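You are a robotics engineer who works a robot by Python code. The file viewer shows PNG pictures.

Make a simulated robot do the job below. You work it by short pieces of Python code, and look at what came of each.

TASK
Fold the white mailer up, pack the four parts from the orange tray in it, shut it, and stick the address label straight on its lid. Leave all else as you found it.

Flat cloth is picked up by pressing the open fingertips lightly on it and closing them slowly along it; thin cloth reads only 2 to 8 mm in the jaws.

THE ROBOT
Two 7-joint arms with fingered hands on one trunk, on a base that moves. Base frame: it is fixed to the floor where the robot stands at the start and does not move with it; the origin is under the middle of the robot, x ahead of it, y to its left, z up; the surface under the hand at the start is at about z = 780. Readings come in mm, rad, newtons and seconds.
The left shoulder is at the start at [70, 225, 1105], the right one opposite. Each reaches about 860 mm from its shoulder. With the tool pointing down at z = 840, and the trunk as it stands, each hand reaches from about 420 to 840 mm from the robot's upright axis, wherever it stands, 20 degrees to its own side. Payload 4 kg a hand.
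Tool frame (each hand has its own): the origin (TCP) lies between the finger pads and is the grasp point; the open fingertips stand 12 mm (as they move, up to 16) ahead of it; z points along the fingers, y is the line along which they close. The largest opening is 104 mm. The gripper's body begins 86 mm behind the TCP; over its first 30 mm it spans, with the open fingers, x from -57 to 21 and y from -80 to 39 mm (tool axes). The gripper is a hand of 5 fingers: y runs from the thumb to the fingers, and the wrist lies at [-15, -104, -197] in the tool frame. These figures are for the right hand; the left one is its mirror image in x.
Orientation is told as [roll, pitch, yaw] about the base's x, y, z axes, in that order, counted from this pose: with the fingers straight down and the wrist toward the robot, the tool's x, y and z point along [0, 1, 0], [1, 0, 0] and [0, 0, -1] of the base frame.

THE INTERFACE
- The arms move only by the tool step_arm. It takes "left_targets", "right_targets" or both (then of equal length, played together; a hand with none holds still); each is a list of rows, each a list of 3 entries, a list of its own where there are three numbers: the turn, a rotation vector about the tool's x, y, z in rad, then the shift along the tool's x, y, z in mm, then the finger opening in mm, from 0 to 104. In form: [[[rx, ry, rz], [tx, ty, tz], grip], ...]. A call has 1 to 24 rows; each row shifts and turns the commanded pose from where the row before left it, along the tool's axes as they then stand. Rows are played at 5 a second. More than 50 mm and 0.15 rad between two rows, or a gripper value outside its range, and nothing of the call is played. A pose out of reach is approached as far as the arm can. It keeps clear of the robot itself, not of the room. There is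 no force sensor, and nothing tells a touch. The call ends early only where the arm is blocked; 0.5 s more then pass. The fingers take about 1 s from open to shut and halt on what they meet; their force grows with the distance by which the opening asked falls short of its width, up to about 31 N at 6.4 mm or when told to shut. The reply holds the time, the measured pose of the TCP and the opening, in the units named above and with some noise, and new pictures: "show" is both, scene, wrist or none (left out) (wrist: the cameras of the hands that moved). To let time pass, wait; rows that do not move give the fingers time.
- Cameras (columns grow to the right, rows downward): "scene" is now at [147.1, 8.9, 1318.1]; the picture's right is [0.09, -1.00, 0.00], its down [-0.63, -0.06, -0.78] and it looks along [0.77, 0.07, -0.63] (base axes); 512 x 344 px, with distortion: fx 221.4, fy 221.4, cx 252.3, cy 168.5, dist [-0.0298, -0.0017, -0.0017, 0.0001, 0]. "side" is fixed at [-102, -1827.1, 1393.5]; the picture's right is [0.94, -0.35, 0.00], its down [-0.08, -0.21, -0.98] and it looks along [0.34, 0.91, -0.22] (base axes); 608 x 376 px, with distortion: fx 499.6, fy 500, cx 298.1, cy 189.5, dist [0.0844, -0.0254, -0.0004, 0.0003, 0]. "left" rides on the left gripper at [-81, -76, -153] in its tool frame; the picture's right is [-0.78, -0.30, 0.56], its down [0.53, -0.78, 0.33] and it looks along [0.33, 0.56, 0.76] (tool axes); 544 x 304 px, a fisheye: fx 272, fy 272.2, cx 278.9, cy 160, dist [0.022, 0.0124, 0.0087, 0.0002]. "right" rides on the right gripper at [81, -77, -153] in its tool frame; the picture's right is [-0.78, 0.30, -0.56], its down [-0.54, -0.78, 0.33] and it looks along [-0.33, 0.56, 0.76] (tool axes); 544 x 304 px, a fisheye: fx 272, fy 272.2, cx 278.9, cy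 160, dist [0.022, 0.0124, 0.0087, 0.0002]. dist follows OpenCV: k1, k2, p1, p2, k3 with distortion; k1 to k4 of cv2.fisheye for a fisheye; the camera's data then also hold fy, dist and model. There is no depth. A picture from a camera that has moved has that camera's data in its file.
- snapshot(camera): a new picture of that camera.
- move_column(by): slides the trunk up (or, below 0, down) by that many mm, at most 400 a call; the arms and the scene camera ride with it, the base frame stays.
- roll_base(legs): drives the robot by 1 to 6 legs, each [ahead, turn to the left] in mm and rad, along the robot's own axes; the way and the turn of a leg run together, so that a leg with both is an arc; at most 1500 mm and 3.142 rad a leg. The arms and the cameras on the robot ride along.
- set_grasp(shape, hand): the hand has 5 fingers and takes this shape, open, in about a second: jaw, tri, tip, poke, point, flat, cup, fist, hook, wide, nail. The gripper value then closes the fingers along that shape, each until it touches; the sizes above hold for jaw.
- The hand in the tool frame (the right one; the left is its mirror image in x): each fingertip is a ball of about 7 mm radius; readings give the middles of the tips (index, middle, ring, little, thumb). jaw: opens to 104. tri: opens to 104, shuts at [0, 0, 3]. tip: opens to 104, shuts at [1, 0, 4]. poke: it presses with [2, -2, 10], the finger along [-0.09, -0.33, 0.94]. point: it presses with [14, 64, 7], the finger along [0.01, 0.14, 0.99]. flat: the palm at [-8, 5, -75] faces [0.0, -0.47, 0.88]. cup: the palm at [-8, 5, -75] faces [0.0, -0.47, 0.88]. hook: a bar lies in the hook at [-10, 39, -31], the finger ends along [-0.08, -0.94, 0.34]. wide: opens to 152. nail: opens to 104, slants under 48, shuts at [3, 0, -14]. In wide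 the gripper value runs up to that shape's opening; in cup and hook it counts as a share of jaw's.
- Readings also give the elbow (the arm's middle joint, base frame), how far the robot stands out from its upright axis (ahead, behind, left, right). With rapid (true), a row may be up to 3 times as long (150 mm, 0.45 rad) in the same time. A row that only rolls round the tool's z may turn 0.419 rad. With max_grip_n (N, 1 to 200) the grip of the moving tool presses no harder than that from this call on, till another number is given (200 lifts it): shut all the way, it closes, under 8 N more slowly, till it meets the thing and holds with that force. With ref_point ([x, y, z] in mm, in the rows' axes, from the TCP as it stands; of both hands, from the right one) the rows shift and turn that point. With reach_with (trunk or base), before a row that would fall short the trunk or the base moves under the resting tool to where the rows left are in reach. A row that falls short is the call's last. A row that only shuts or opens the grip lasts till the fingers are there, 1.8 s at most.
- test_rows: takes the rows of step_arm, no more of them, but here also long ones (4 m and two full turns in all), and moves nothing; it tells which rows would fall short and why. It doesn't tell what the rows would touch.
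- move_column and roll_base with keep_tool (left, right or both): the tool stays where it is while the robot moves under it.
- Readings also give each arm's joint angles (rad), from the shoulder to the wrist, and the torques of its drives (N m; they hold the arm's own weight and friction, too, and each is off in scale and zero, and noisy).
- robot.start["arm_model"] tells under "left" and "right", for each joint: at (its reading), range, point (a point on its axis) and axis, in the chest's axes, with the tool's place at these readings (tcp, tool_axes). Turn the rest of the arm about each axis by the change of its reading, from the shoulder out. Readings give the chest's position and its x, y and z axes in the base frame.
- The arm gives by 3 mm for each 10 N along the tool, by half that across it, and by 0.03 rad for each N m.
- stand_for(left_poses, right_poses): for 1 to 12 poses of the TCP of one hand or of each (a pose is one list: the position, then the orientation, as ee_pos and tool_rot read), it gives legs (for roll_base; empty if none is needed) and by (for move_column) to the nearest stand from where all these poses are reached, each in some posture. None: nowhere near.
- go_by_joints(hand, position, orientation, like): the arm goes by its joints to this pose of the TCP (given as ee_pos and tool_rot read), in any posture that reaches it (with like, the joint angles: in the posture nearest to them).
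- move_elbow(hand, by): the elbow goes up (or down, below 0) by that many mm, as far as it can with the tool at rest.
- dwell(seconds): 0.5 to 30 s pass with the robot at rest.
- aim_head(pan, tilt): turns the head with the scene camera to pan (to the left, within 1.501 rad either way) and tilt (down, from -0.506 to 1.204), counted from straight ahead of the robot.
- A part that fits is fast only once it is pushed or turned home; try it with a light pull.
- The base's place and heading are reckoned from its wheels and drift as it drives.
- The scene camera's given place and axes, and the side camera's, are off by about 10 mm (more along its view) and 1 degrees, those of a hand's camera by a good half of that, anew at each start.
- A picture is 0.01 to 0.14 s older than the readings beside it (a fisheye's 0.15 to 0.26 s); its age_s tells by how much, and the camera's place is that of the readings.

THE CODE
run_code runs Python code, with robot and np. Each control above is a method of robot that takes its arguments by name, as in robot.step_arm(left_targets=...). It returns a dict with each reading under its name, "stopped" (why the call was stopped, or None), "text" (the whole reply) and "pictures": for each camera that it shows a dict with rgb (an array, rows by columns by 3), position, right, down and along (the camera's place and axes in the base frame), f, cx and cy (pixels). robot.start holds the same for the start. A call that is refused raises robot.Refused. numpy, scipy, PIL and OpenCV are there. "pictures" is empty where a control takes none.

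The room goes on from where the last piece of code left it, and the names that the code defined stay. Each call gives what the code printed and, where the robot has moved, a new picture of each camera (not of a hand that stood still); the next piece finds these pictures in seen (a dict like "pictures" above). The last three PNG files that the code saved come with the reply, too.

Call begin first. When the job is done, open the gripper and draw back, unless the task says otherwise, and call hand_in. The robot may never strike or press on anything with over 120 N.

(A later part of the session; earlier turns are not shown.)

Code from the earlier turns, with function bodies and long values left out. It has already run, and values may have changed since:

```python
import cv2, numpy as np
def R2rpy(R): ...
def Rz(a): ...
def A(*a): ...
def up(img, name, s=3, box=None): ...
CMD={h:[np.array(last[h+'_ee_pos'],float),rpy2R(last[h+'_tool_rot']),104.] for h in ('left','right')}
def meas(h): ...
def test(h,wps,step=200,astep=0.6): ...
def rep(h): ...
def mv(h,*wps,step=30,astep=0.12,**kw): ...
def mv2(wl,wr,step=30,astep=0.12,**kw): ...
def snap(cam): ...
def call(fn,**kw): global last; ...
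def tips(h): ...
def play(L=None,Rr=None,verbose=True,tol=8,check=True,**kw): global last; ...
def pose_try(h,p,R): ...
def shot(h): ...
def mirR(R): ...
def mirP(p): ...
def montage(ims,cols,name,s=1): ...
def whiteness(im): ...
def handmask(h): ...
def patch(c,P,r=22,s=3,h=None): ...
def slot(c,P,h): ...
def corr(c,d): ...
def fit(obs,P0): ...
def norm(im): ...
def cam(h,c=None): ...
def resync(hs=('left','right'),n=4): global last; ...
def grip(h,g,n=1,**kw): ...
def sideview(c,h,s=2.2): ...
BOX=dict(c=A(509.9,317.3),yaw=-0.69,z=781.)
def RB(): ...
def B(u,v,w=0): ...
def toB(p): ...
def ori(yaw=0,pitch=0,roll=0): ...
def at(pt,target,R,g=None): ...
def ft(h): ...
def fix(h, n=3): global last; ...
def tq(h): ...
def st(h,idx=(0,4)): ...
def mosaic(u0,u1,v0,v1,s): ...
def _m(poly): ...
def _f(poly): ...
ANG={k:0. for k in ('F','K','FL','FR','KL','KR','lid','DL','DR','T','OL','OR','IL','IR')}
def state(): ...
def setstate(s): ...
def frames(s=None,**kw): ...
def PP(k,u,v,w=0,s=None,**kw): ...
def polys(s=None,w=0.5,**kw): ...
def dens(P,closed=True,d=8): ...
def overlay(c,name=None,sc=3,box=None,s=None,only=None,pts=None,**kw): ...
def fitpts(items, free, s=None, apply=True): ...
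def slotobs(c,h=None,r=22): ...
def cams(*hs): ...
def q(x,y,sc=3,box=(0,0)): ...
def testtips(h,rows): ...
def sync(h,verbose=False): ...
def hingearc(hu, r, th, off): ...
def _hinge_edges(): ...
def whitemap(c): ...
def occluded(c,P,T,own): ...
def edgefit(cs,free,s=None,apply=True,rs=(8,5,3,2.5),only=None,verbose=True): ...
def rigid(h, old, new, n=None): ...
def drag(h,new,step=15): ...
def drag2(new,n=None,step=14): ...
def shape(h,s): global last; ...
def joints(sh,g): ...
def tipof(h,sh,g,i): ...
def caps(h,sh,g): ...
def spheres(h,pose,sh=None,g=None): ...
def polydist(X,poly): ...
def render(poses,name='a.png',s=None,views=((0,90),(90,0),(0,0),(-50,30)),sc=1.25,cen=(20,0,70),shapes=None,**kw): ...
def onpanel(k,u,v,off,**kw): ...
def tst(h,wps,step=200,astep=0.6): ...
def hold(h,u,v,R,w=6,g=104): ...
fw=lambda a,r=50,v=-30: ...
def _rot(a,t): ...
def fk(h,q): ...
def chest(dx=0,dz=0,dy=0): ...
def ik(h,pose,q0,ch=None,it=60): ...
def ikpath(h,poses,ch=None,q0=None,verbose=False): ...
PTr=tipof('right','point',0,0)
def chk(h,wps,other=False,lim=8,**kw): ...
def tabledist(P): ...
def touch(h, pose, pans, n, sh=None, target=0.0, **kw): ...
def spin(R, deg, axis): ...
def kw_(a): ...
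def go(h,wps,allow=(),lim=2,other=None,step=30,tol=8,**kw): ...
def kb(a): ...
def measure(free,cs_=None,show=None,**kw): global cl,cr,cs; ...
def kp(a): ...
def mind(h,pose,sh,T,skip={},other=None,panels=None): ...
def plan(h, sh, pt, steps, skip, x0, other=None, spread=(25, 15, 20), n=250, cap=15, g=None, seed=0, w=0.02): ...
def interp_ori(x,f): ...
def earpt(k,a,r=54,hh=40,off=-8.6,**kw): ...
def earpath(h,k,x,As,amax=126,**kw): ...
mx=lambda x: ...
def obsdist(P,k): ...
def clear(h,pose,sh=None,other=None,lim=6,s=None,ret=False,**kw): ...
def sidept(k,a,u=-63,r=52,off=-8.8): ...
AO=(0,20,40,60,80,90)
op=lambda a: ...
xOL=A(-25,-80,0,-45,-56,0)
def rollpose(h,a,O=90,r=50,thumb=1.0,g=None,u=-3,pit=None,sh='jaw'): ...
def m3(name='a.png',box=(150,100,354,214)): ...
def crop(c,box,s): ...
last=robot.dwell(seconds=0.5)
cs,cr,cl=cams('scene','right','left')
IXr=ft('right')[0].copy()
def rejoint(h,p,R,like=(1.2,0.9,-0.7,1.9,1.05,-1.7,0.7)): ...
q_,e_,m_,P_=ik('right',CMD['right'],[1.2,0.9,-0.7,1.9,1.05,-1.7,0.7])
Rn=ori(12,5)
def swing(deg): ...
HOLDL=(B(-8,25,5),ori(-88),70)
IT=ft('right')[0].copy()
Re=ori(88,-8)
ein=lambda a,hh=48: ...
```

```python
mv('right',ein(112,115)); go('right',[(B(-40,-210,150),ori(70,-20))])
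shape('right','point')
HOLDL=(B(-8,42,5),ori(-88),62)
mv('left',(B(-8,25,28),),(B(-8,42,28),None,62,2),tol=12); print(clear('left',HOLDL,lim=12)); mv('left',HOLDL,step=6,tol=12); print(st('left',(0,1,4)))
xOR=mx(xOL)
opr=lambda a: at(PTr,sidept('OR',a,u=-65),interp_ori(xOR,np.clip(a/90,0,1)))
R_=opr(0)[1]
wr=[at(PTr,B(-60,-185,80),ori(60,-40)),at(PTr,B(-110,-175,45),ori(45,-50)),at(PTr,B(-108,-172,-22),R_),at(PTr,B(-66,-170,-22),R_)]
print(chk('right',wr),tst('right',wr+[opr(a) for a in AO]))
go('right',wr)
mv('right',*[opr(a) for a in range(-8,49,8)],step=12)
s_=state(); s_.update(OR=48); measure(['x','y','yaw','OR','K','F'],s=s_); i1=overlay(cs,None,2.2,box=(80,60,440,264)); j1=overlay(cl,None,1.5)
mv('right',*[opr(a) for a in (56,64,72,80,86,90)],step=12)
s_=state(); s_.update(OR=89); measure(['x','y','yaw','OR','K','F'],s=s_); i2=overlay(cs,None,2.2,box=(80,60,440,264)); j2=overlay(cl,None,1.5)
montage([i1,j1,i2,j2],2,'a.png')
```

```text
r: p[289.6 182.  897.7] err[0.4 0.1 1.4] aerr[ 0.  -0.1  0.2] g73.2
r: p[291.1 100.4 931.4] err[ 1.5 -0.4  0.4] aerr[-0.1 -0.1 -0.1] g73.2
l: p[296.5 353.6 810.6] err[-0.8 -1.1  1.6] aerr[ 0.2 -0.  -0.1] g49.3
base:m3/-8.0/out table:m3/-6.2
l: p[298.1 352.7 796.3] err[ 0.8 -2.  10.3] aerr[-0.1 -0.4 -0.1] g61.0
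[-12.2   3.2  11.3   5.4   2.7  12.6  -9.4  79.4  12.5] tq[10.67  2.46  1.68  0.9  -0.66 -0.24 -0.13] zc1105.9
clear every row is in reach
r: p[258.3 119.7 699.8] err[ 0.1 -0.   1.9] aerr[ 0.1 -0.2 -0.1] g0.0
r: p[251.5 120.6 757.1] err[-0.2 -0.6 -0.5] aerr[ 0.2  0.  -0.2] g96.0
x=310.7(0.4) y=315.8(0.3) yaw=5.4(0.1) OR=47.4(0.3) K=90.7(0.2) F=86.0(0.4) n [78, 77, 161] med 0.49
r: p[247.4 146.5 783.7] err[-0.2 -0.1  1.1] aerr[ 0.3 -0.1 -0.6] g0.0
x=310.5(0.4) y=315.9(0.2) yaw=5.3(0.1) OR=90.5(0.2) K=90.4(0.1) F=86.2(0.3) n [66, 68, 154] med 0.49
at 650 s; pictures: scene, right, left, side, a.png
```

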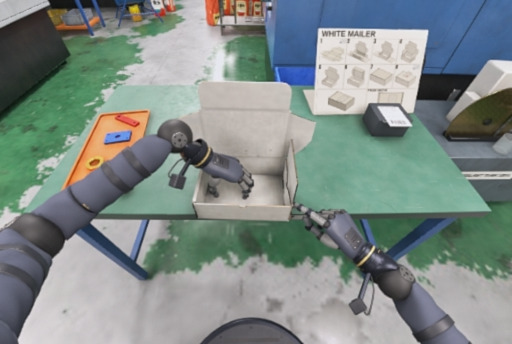

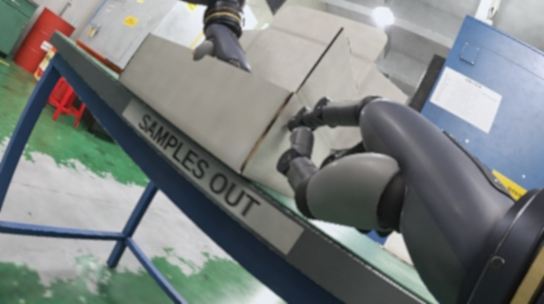

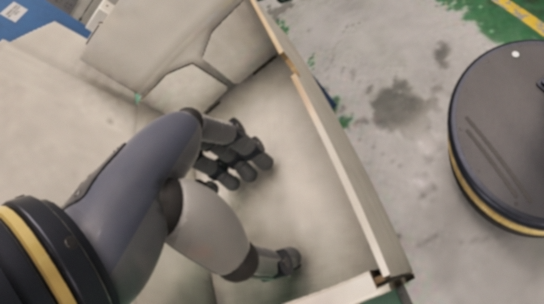

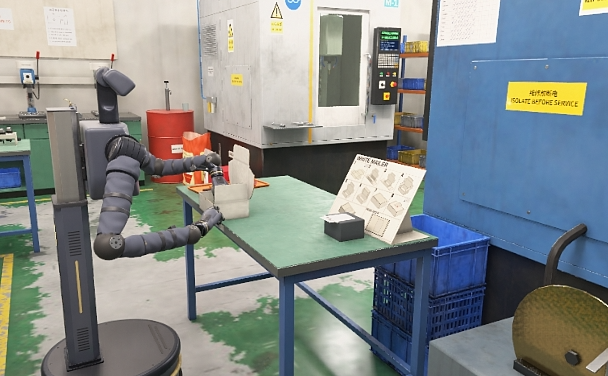

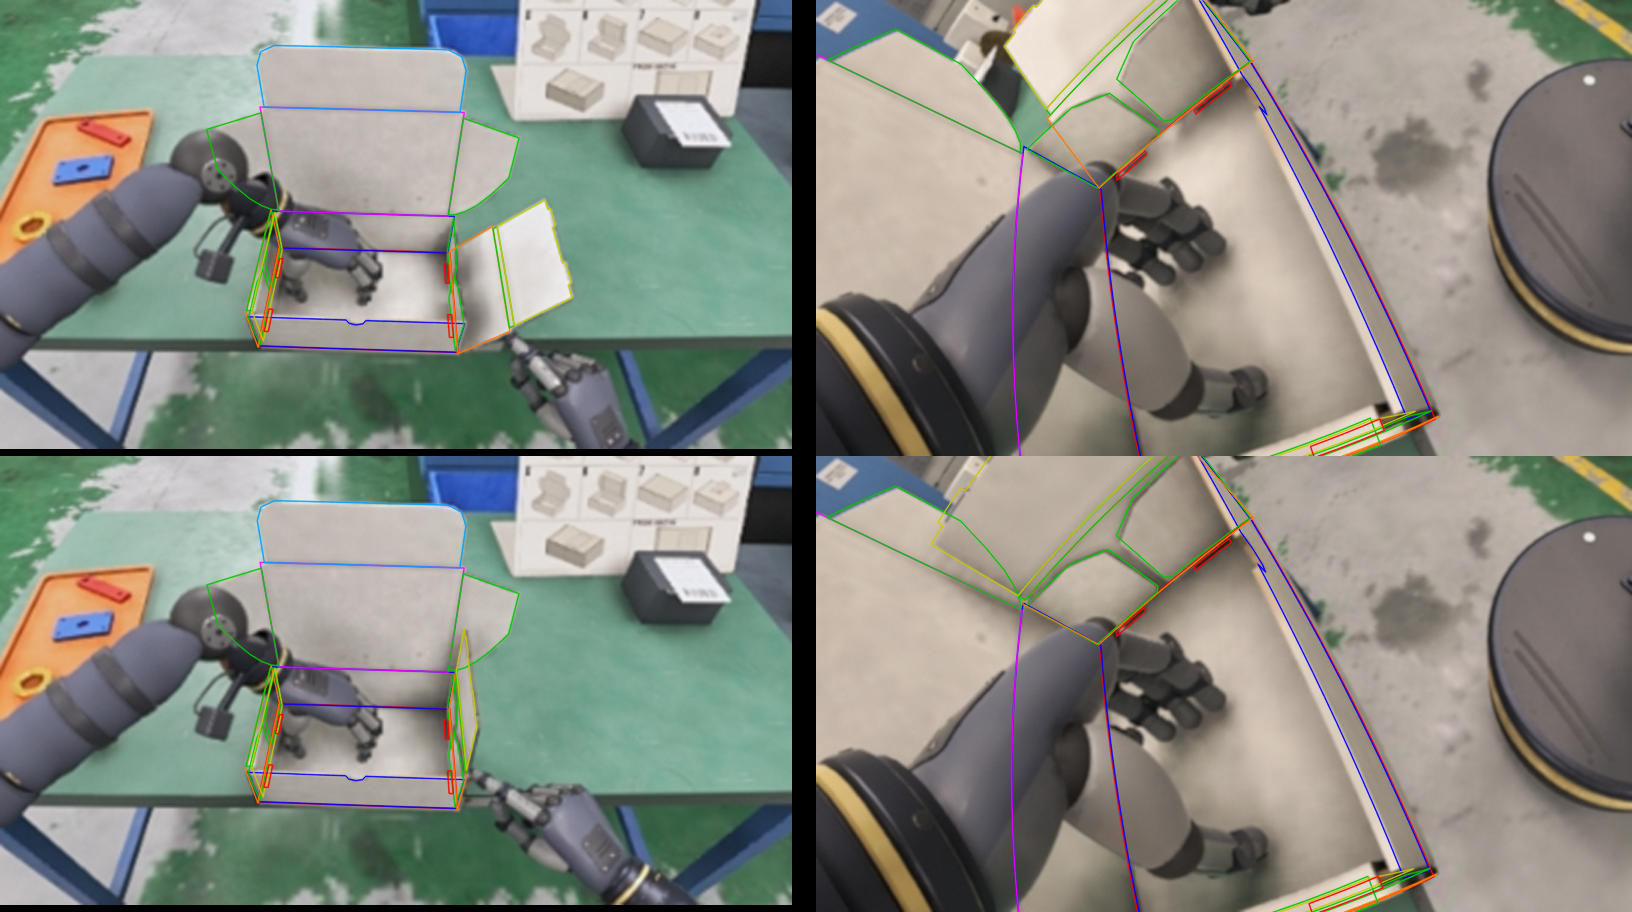

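```python
mv('right',*[opr(a) for a in (80,68,56,45)],step=15)
ANG['OR']=62; ANG['IR']=0
go('right',[(CMD['right'][0]+RB()@A(-45,-10,0),),at(PTr,B(-110,-260,90),ori(65,-45)),at(PTr,B(-30,-270,140),ori(85,-45))])
shape('right','jaw')
measure(['x','y','yaw','OR','K','F'])
rr=lambda a: float(np.interp(a,[0,90,140,180],[56,55,53,50]))
p0=rollpose('right',0,56,r=56)
wr=[(p0[0]+RB()@A(0,-25,8),p0[1],104),p0]
ph1=[rollpose('right',0,O,r=56) for O in (64,70,77,84,90)]+[rollpose('right',a,r=rr(a)) for a in (10,20,30,40,50,60,70,80,90)]
print(chk('right',wr,other=None),tst('right',wr+ph1+[rollpose('right',a) for a in (120,150,180)]))
for a in (60,90,120,150): print(a,clear('right',rollpose('right',a,r=rr(a)),OR=90,IR=a),'| L:',clear('left',CMD['left'],other=False,OR=90,IR=a,lim=12))
go('right',wr,allow=('IR',),lim=1)
mv('right',*ph1,step=14,max_grip_n=200); print(st('right',(0,1,4)),st('left',(0,1,4)))
s_=state(); s_.update(OR=90,IR=88); measure(['x','y','yaw','OR','IR'],s=s_); m3(box=(150,110,380,240))
```

```text
r: p[251.  120.5 755.3] err[-1.8 -2.1  0.2] aerr[-0.2 -0.1  0.1] g96.3
r: p[319.4   0.1 877.8] err[-1.5 -0.4  0.6] aerr[-0.1 -0.1  0. ] g96.3
x=310.7(0.4) y=315.9(0.2) yaw=5.4(0.1) OR=55.1(0.2) K=90.3(0.1) F=86.5(0.3) n [76, 70, 162] med 0.5
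IR:m2/-2.4/out every row is in reach
60 IR:m3/0.7/out | L: base:m3/-8.0/out table:m3/-6.2
90 IR:m3/0.7/out | L: base:m3/-8.0/out table:m3/-6.2
120 OR:t3/1.5/out IR:m3/0.7/out | L: base:m3/-8.0/out table:m3/-6.2
150 OR:t3/1.6/out IR:m3/0.7/out | L: base:m3/-8.0/out table:m3/-6.2
r: p[319.2  71.5 847.6] err[-0.5 -1.4  0.3] aerr[-0.2 -0.4  0. ] g103.8
r: p[306.4 208.8 851.4] err[ 0.2 -6.4  3.5] aerr[-0.4 -0.4 -0.4] g40.8
[ -19.9  -80.    81.3   -3.4  -75.7   86.8  -14.3 -124.    54.8] tq[11.26  0.19  3.95  6.34  1.39  1.15  0.05] zc1106.3 [-13.7   0.4   9.    4.4   2.5   9.5  -9.6  78.7  10.4] tq[10.02  2.01  1.5   1.49 -0.27 -0.39  0.01] zc1106.3
x=310.8(0.2) y=320.2(0.4) yaw=4.3(0.1) OR=91.0(0.5) IR=95.0(0.7) n [33, 63, 113] med 0.66
at 663 s; pictures: scene, right, side, a.png
```

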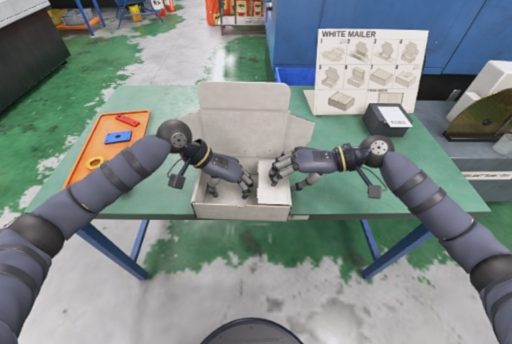

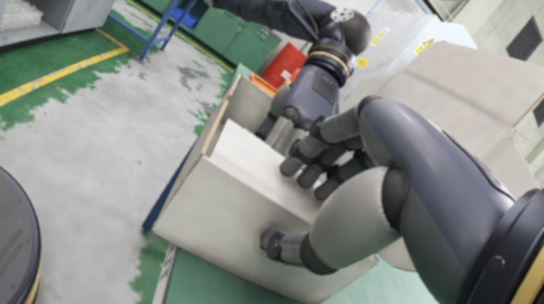

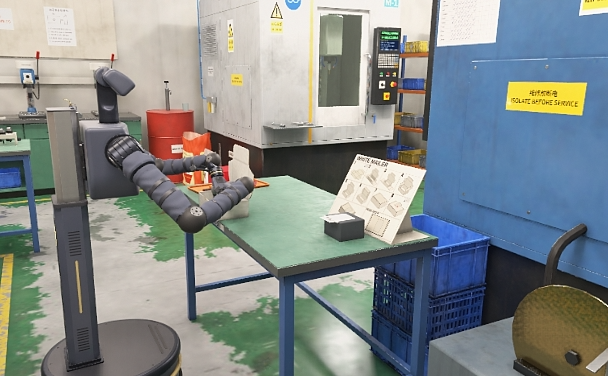

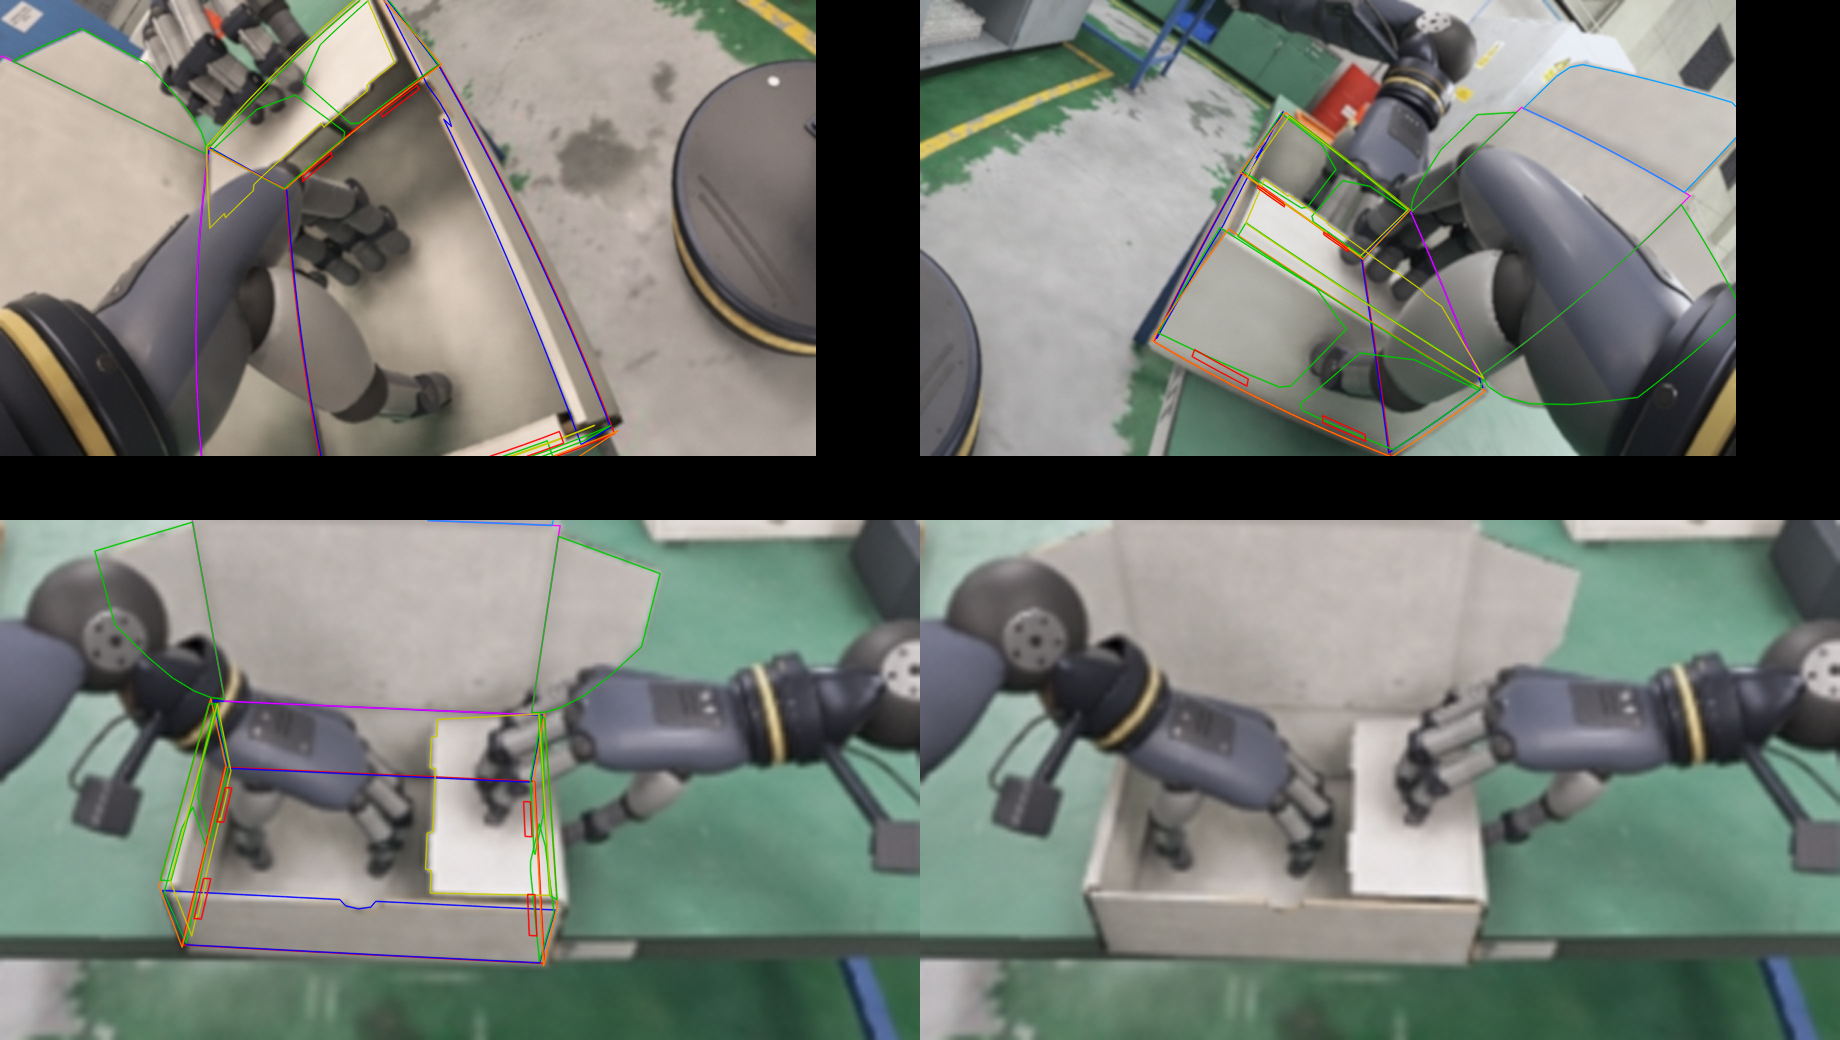

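```python
import glob, os
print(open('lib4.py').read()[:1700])
BOX['c']=A(310.7,315.9); BOX['yaw']=5.4
cs,cr,cl=cams('scene','right','left')
m3('a.png',box=(150,110,380,240))
montage([up(cl,'t.png',1.5),up(cr,'t.png',1.5)],2,'b.png')
up(cs,'c.png',2)
```

```text
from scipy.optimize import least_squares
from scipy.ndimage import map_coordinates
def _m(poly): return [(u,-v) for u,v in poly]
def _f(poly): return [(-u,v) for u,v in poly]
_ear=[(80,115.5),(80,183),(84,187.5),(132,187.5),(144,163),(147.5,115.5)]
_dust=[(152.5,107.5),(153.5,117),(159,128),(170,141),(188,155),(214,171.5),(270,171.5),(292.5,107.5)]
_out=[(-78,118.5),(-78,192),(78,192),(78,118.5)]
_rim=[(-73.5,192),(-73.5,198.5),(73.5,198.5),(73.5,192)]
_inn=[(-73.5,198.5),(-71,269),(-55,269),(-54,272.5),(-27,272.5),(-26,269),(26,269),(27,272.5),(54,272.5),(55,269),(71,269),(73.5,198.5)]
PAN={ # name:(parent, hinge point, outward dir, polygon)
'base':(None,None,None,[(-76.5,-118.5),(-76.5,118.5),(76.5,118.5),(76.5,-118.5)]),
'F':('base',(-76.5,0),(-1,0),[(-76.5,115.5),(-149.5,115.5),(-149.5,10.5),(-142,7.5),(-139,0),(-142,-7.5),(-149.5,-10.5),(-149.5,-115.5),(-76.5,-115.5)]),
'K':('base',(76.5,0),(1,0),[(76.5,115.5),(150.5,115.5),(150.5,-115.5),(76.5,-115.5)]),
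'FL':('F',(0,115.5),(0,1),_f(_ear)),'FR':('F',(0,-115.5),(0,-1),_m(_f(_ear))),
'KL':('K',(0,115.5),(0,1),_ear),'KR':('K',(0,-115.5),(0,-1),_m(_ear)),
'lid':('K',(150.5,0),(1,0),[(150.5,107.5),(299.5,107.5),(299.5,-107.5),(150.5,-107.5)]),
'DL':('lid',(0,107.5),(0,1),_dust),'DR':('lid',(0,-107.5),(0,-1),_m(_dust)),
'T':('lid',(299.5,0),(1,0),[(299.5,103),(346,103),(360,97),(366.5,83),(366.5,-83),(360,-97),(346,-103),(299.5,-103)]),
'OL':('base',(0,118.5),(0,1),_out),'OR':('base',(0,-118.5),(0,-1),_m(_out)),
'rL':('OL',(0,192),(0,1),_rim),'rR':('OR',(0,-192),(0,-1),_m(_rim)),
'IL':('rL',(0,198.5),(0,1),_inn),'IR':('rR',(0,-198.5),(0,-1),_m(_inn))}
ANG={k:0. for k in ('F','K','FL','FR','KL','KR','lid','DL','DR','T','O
at 663 s; pictures: scene, side, t.png, b.png, c.png
```

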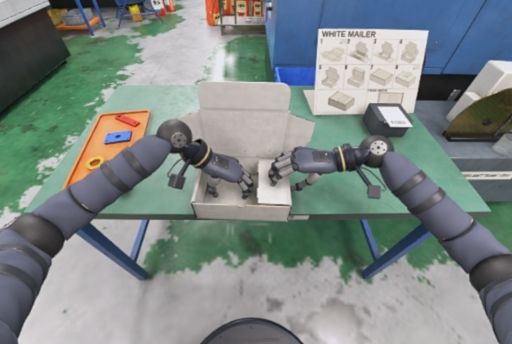

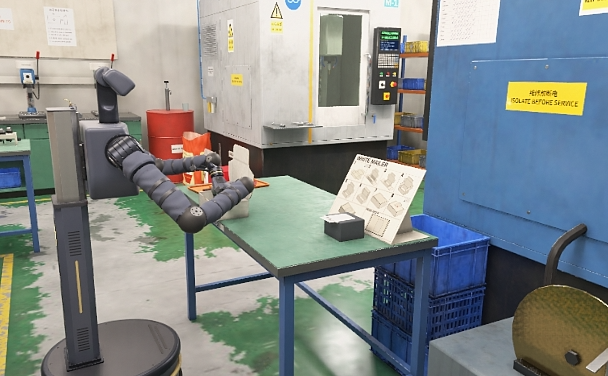

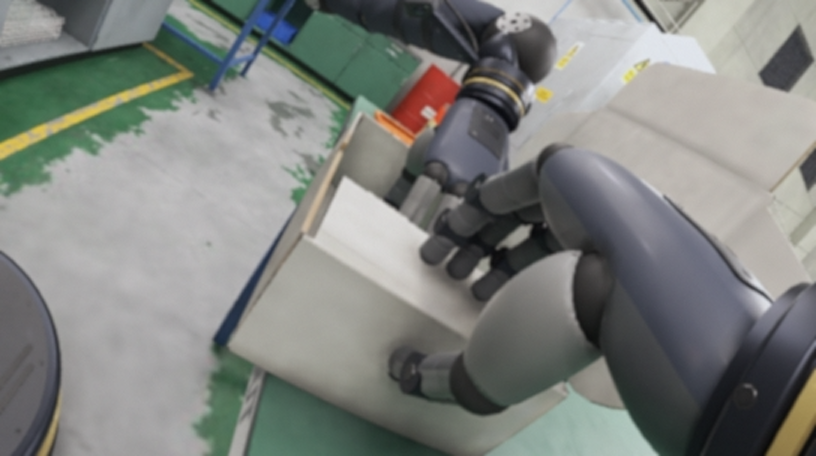

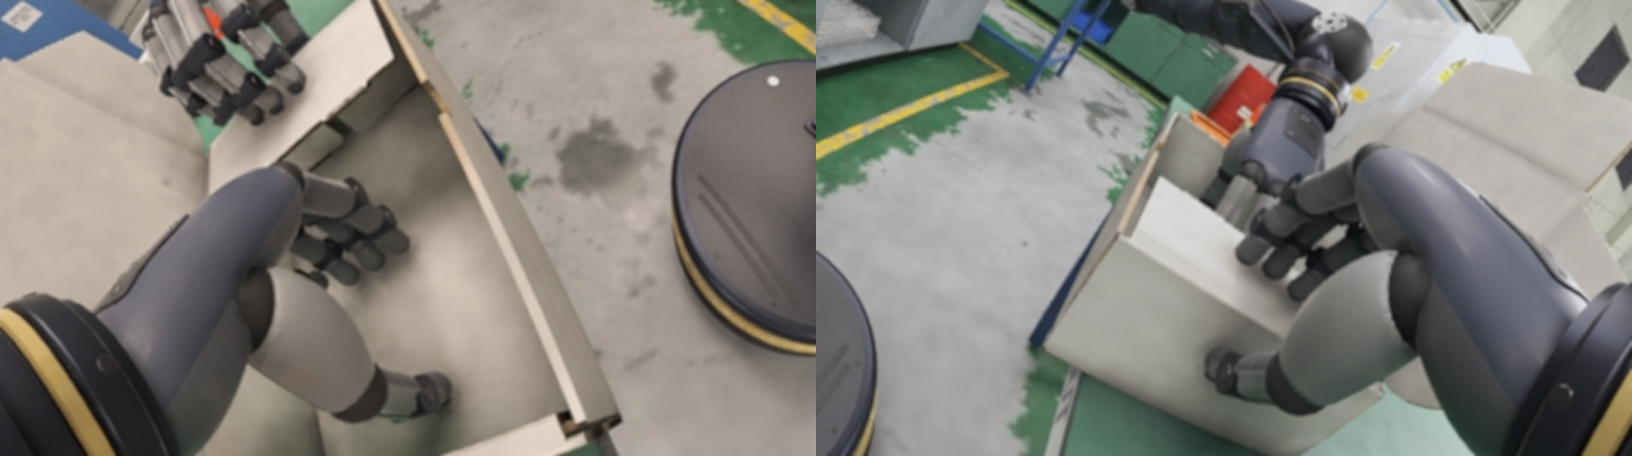

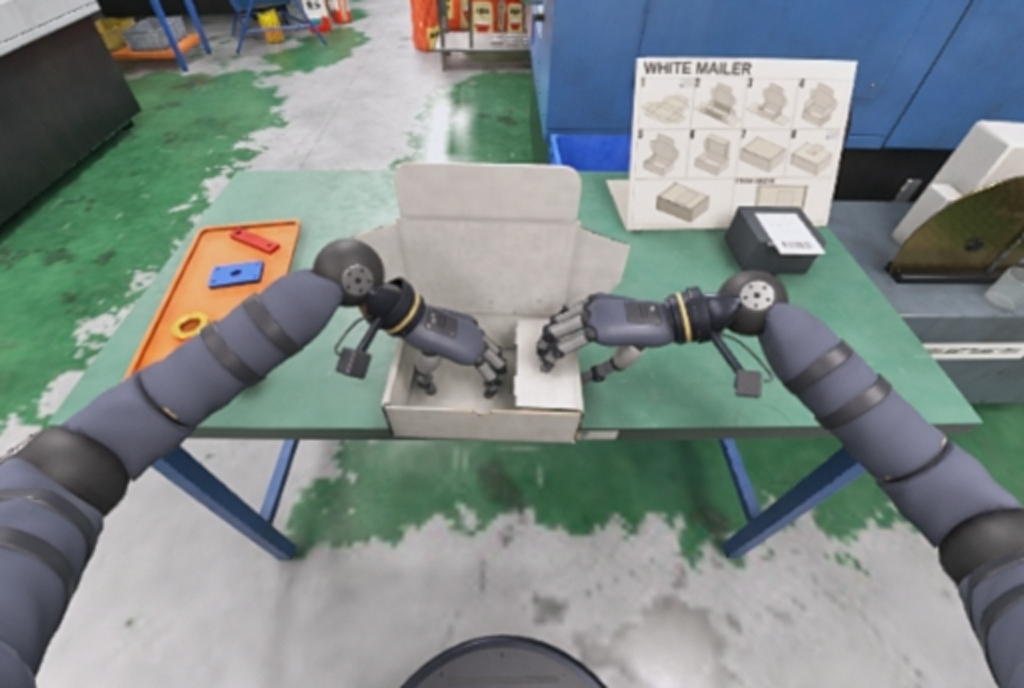

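View /workspace/a.png

```text
The path /workspace/a.png does not exist. Please provide a valid path.
```

```python
print(os.getcwd())
m3('a.png',box=(150,110,380,240))
print(toB(CMD['right'][0]),CMD['right'][2], toB(meas('right')[0]))
print(np.round(toB(tips('right')),1))
for a in (90,100,110,120,135,150,165,180):
    ps=rollpose('right',a,r=rr(a),thumb=1.0 if a<150 else 0); print(a,np.round(toB(ps[0])),ps[2], np.round(toB(ps[0]+ps[1]@tipof('right','jaw',ps[2],1))),np.round(toB(ps[0]+ps[1]@tipof('right','jaw',ps[2],4))), clear('right',ps,IR=a,OR=90))
```

```text
/workdir/runs/start0
[-13.987 -99.853  66.945] 77.5 [ -14.36 -106.22   70.4 ]
[[ -19.9  -80.1   81.3]
 [  -3.4  -75.7   86.8]
 [  12.5  -70.    94. ]
 [  28.6  -75.7  105.2]
 [ -14.3 -124.1   54.8]]
90 [ -14. -100.   67.] 77.5 [ -3. -59.  88.] [ -14. -137.   41.] IR:m3/0.7/out
100 [-14. -95.  63.] 65.0 [ -3. -58.  78.] [ -14. -129.   42.] OR:t3/1.5/out IR:m3/0.7/out
110 [-14. -95.  56.] 61.5 [ -3. -59.  68.] [ -14. -129.   38.] OR:t3/1.7/out IR:m3/0.7/out
120 [-14. -96.  50.] 56.5 [ -3. -62.  58.] [ -14. -129.   35.] OR:t3/1.5/out IR:m3/0.7/out
135 [ -14. -100.   42.] 48.0 [ -3. -69.  46.] [ -14. -129.   31.] OR:t3/1.9/out IR:m3/0.7/out
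150 [ -14. -103.   35.] 36.0 [ -3. -79.  35.] [ -14. -128.   29.] OR:t3/0.5/out IR:m3/0.7/out
165 [ -14. -109.   30.] 25.5 [ -3. -90.  28.] [ -14. -128.   25.] OR:t3/0.8/out IR:m3/0.7/out
180 [ -14. -115.   27.] 14.0 [  -3. -103.   24.] [ -14. -128.   23.] FR:m3/0.7/in KR:l3/4.8/in OR:t3/0.9/out IR:m3/0.7/out
at 663 s; pictures: a.png
```

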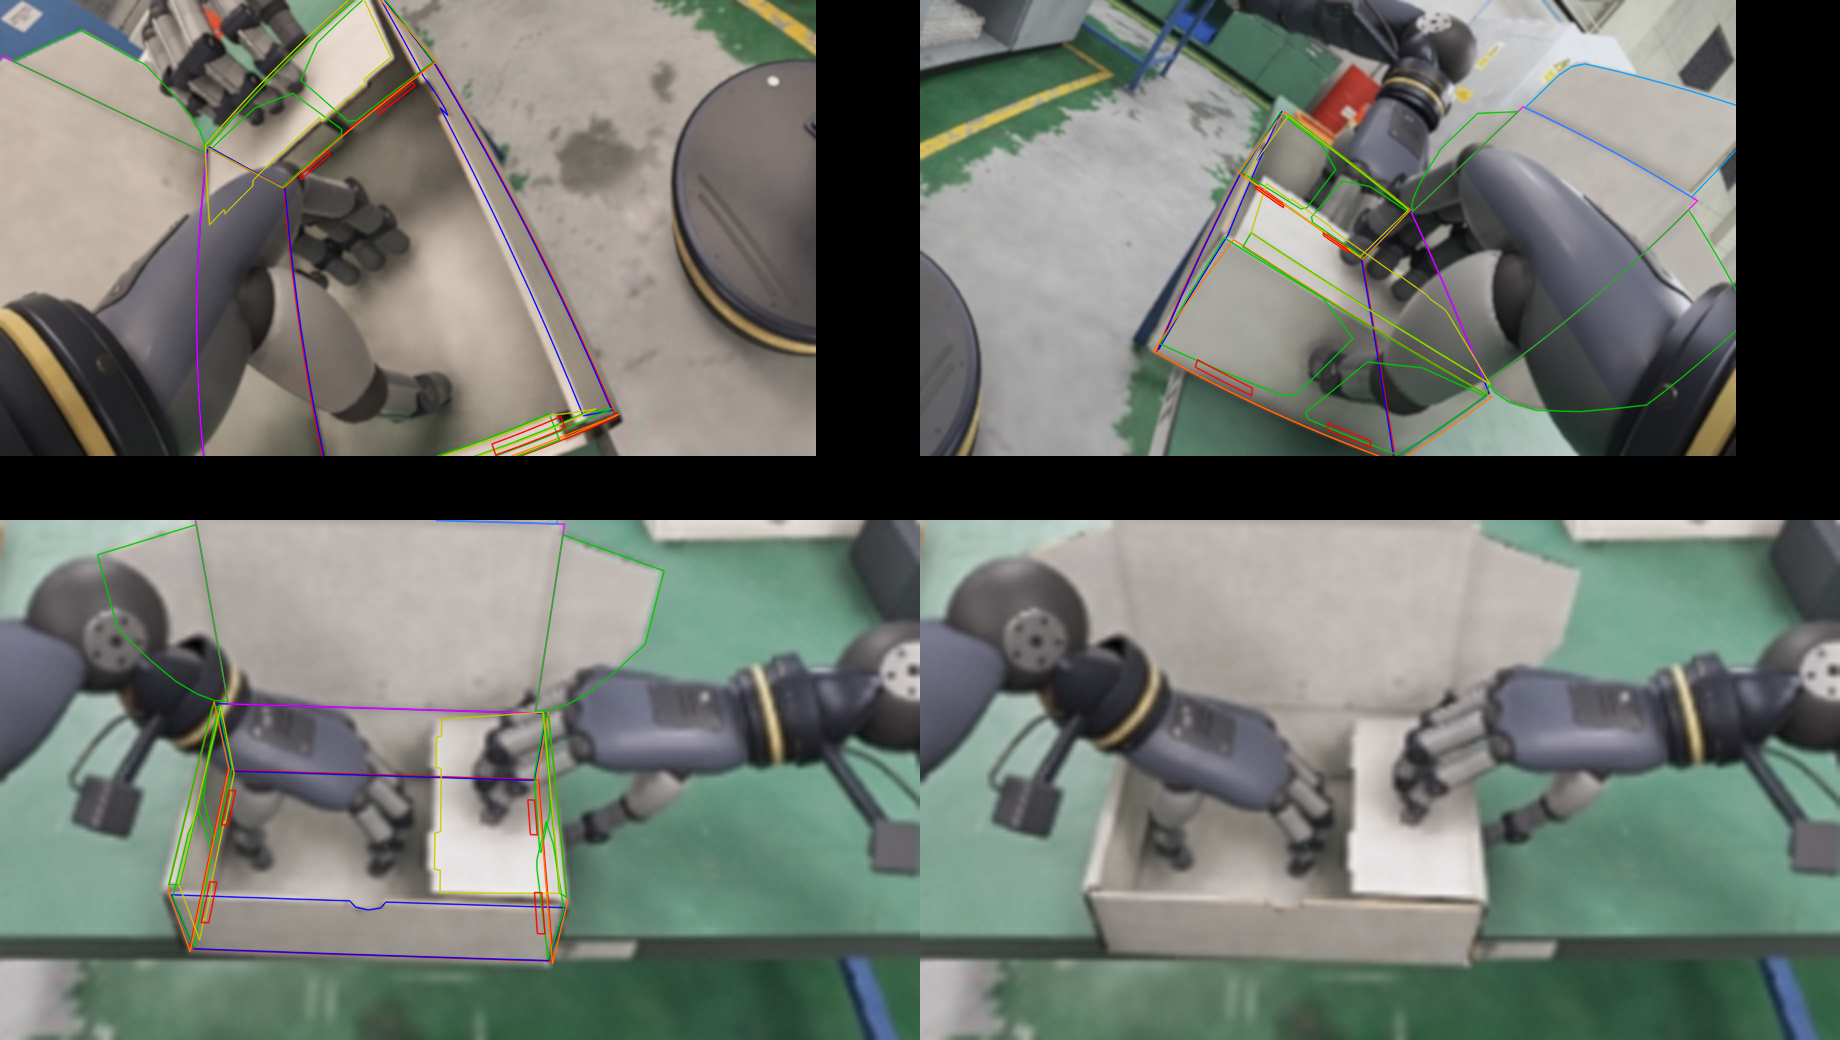

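```python
mv('right',(None,None,84,2),tol=15,max_grip_n=15)
print(st('right',(0,1,4)))
measure(['x','y','yaw','OR','IR','F','K','lid'])
m3('a.png',box=(150,110,380,240))
```

```text
r: p[305.7 214.7 849.1] err[-0.5 -0.5  1.2] aerr[ 0.1 -0.2 -0.2] g84.5
[ -20.2  -57.    90.2   -3.6  -57.    91.1  -14.4 -141.1   38.9] tq[12.68  4.16  5.7   4.49  0.64  0.4   0.08] zc1104.9
x=307.9(0.3) y=318.2(0.4) yaw=5.1(0.1) OR=89.4(0.7) IR=87.5(0.9) F=89.3(0.3) K=86.5(1.2) lid=1.8(1.7) n [29, 71, 116] med 0.52
at 666 s; pictures: scene, right, side, a.png
```

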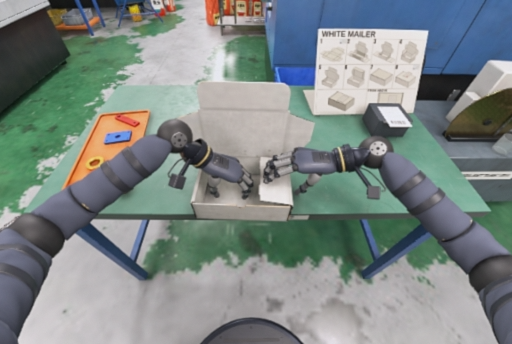

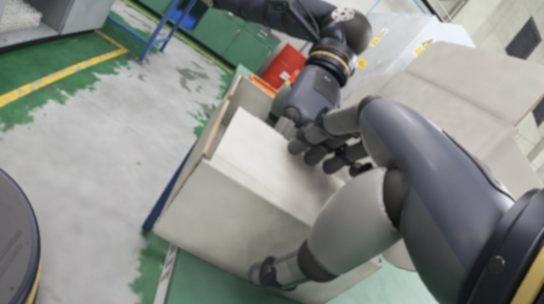

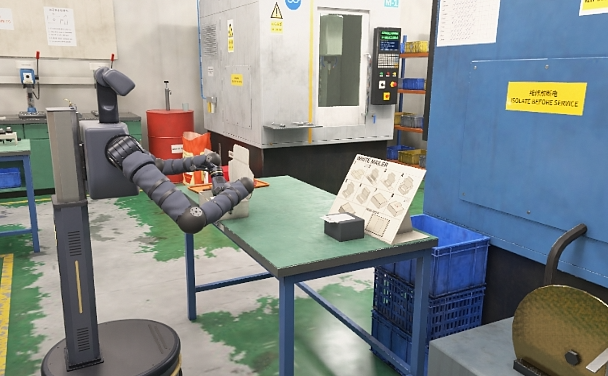

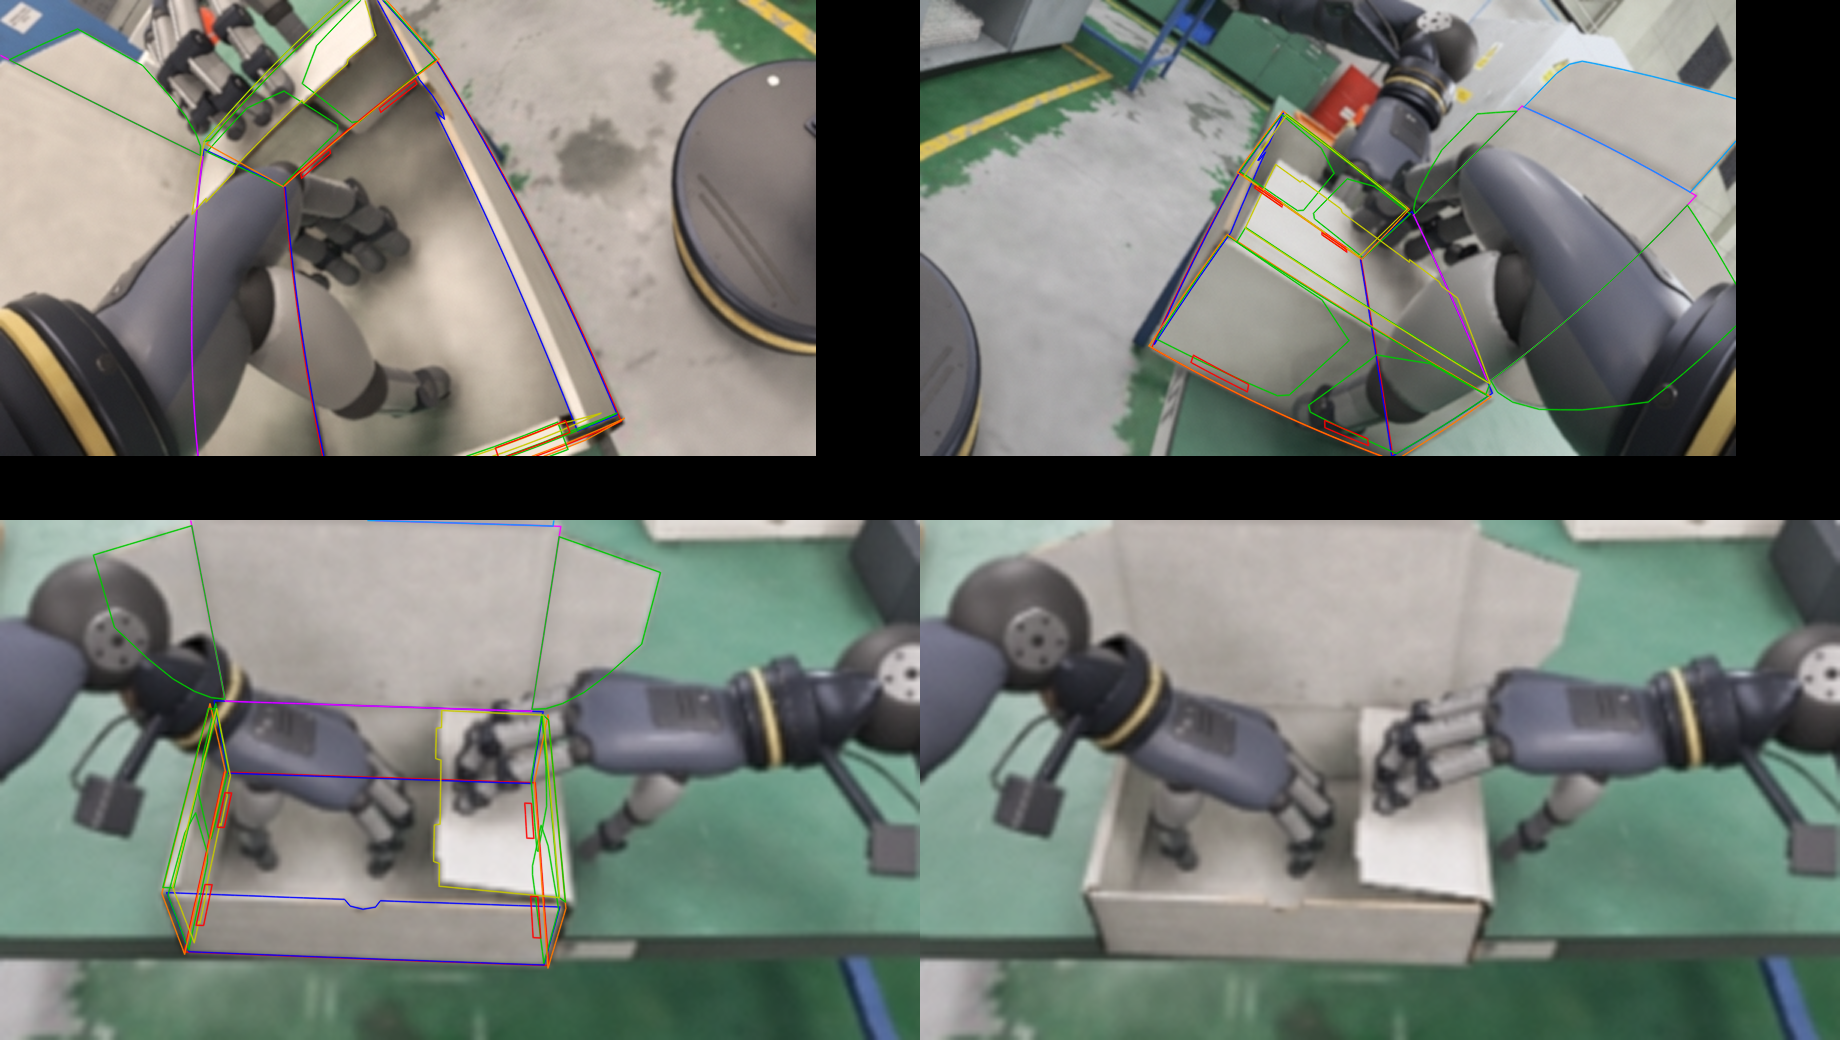

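```python
BOX['c']=A(309,318); ANG['K']=90; ANG['lid']=-2
for a in (100,110,120):
    mv('right',rollpose('right',a,r=rr(a)),step=8,tol=15,max_grip_n=15); print(a,st('right',(0,1,4)))
measure(['x','y','yaw','OR','IR','F'],apply=False)
ANG['IR']=120;ANG['OR']=90
m3('a.png',box=(150,110,380,240))
```

```text
r: p[303.7 218.9 843.7] err[ 0.2 -3.2 -0.1] aerr[ 0.  -0.3 -0. ] g58.8
100 [ -19.1  -66.2   74.6   -2.7  -63.    77.9  -14.7 -125.9   44.2] tq[12.76  2.58  6.14  5.91  1.16  0.99  0.06] zc1104.8
r: p[303.5 222.1 837.2] err[-0.1  0.4  0. ] aerr[ 0.1  0.1 -0. ] g62.8
110 [ -19.6  -60.2   66.8   -3.   -58.9   67.6  -14.  -127.3   37.8] tq[11.63  3.36  5.64  4.28  0.54  0.57  0.  ] zc1105.1
r: p[303.8 220.3 833.3] err[ 0.1 -0.4  2.2] aerr[ 0.2 -0.3  0.2] g52.6
120 [ -19.8  -64.5   59.6   -2.7  -64.    60.   -13.2 -126.5   38.8] tq[12.26  4.07  5.16  4.35  0.26  0.35  0.08] zc1105.1
x=311.8(0.3) y=319.3(0.3) yaw=5.0(0.1) OR=87.0(1.5) IR=91.2(1.0) F=86.8(0.3) n [24, 52, 104] med 0.5
at 669 s; pictures: scene, right, left, side, a.png
```

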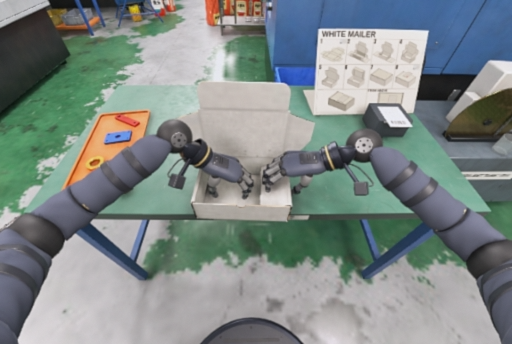

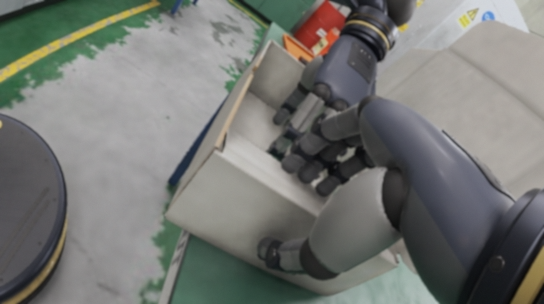

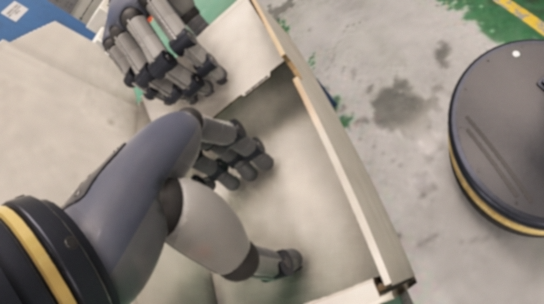

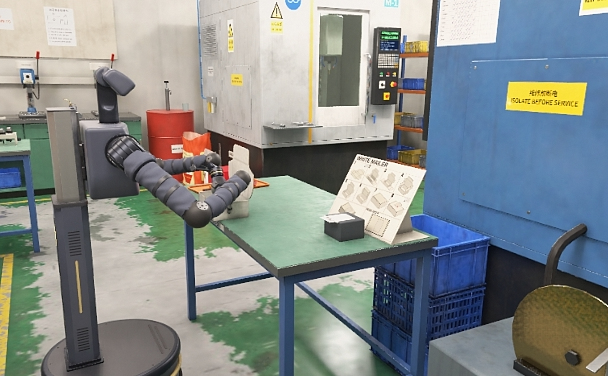

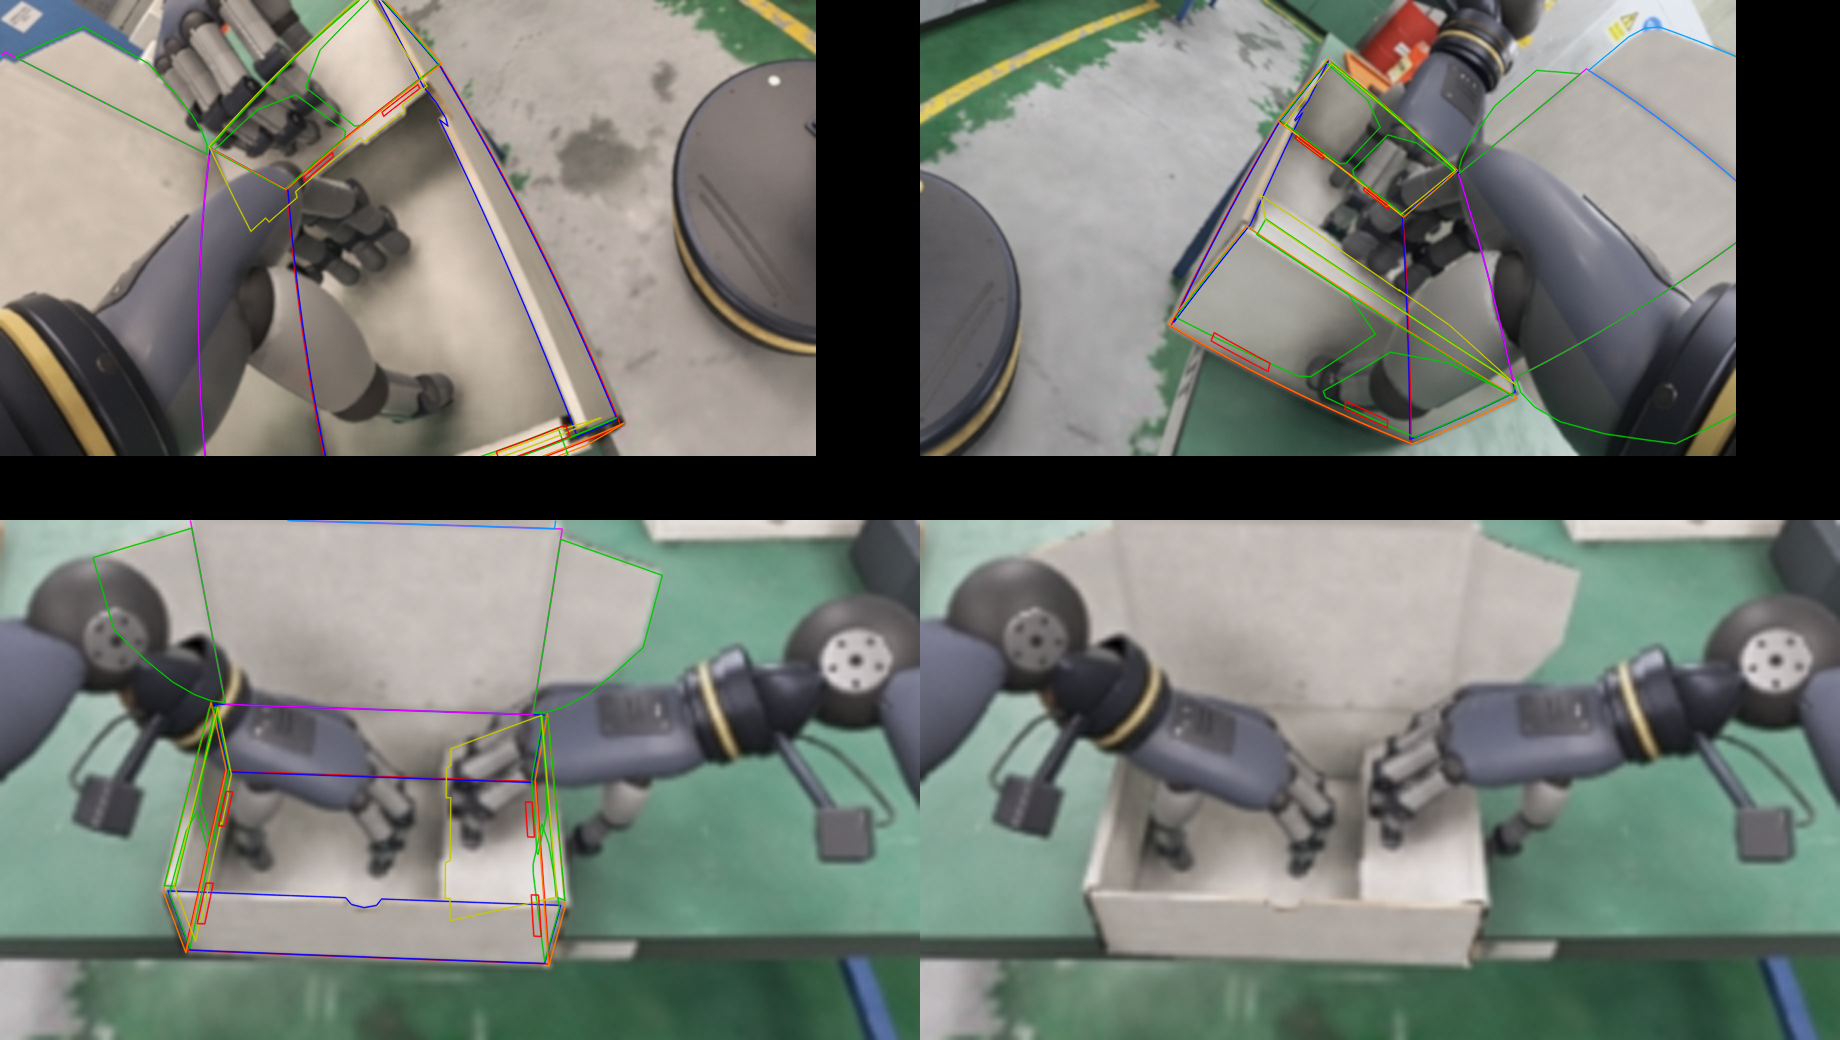

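```python
BOX['c']=A(310,319)
for a in (130,140,150,160):
    mv('right',rollpose('right',a,r=rr(a)-2,thumb=1.0 if a<150 else 0),step=8,tol=15,max_grip_n=15); print(a,st('right',(0,1,4)))
cs,cr,cl=cams('scene','right','left')
ANG['IR']=160
m3('a.png',box=(150,110,380,240))
```

```text
r: p[304.4 219.1 828.1] err[-0.5  0.2  1.3] aerr[ 0.3 -0.3  0.1] g50.3
130 [ -21.3  -67.7   52.8   -4.1  -67.3   52.4  -14.6 -130.    34.2] tq[12.2   3.97  5.5   3.83  0.14  0.38  0.05] zc1105.9
r: p[304.8 216.8 823.8] err[-0.3  0.3  1.9] aerr[-0.  -0.2  0.2] g43.7
140 [ -20.4  -72.7   45.6   -3.1  -70.8   44.8  -14.8 -127.3   34. ] tq[12.29  3.17  5.47  3.34  0.12  0.38  0.05] zc1105.9
r: p[305.4 212.5 820. ] err[ 0.  -1.5  1.8] aerr[-0.1 -0.  -0. ] g34.5
150 [ -19.8  -81.7   38.7   -3.5  -80.2   39.9  -13.5 -127.1   32.6] tq[12.07  2.62  5.55  4.5   0.5   0.68  0.12] zc1105.9
r: p[305.7 207.5 815.6] err[ 0.  -3.2  1.2] aerr[-0.2 -0.3 -0.1] g28.4
160 [ -18.3  -90.9   33.4   -3.3  -91.3   34.5  -14.7 -124.9   31.4] tq[13.15  0.8   5.3   4.79  0.72  1.02  0.13] zc1104.7
at 673 s; pictures: scene, right, left, side, a.png
```

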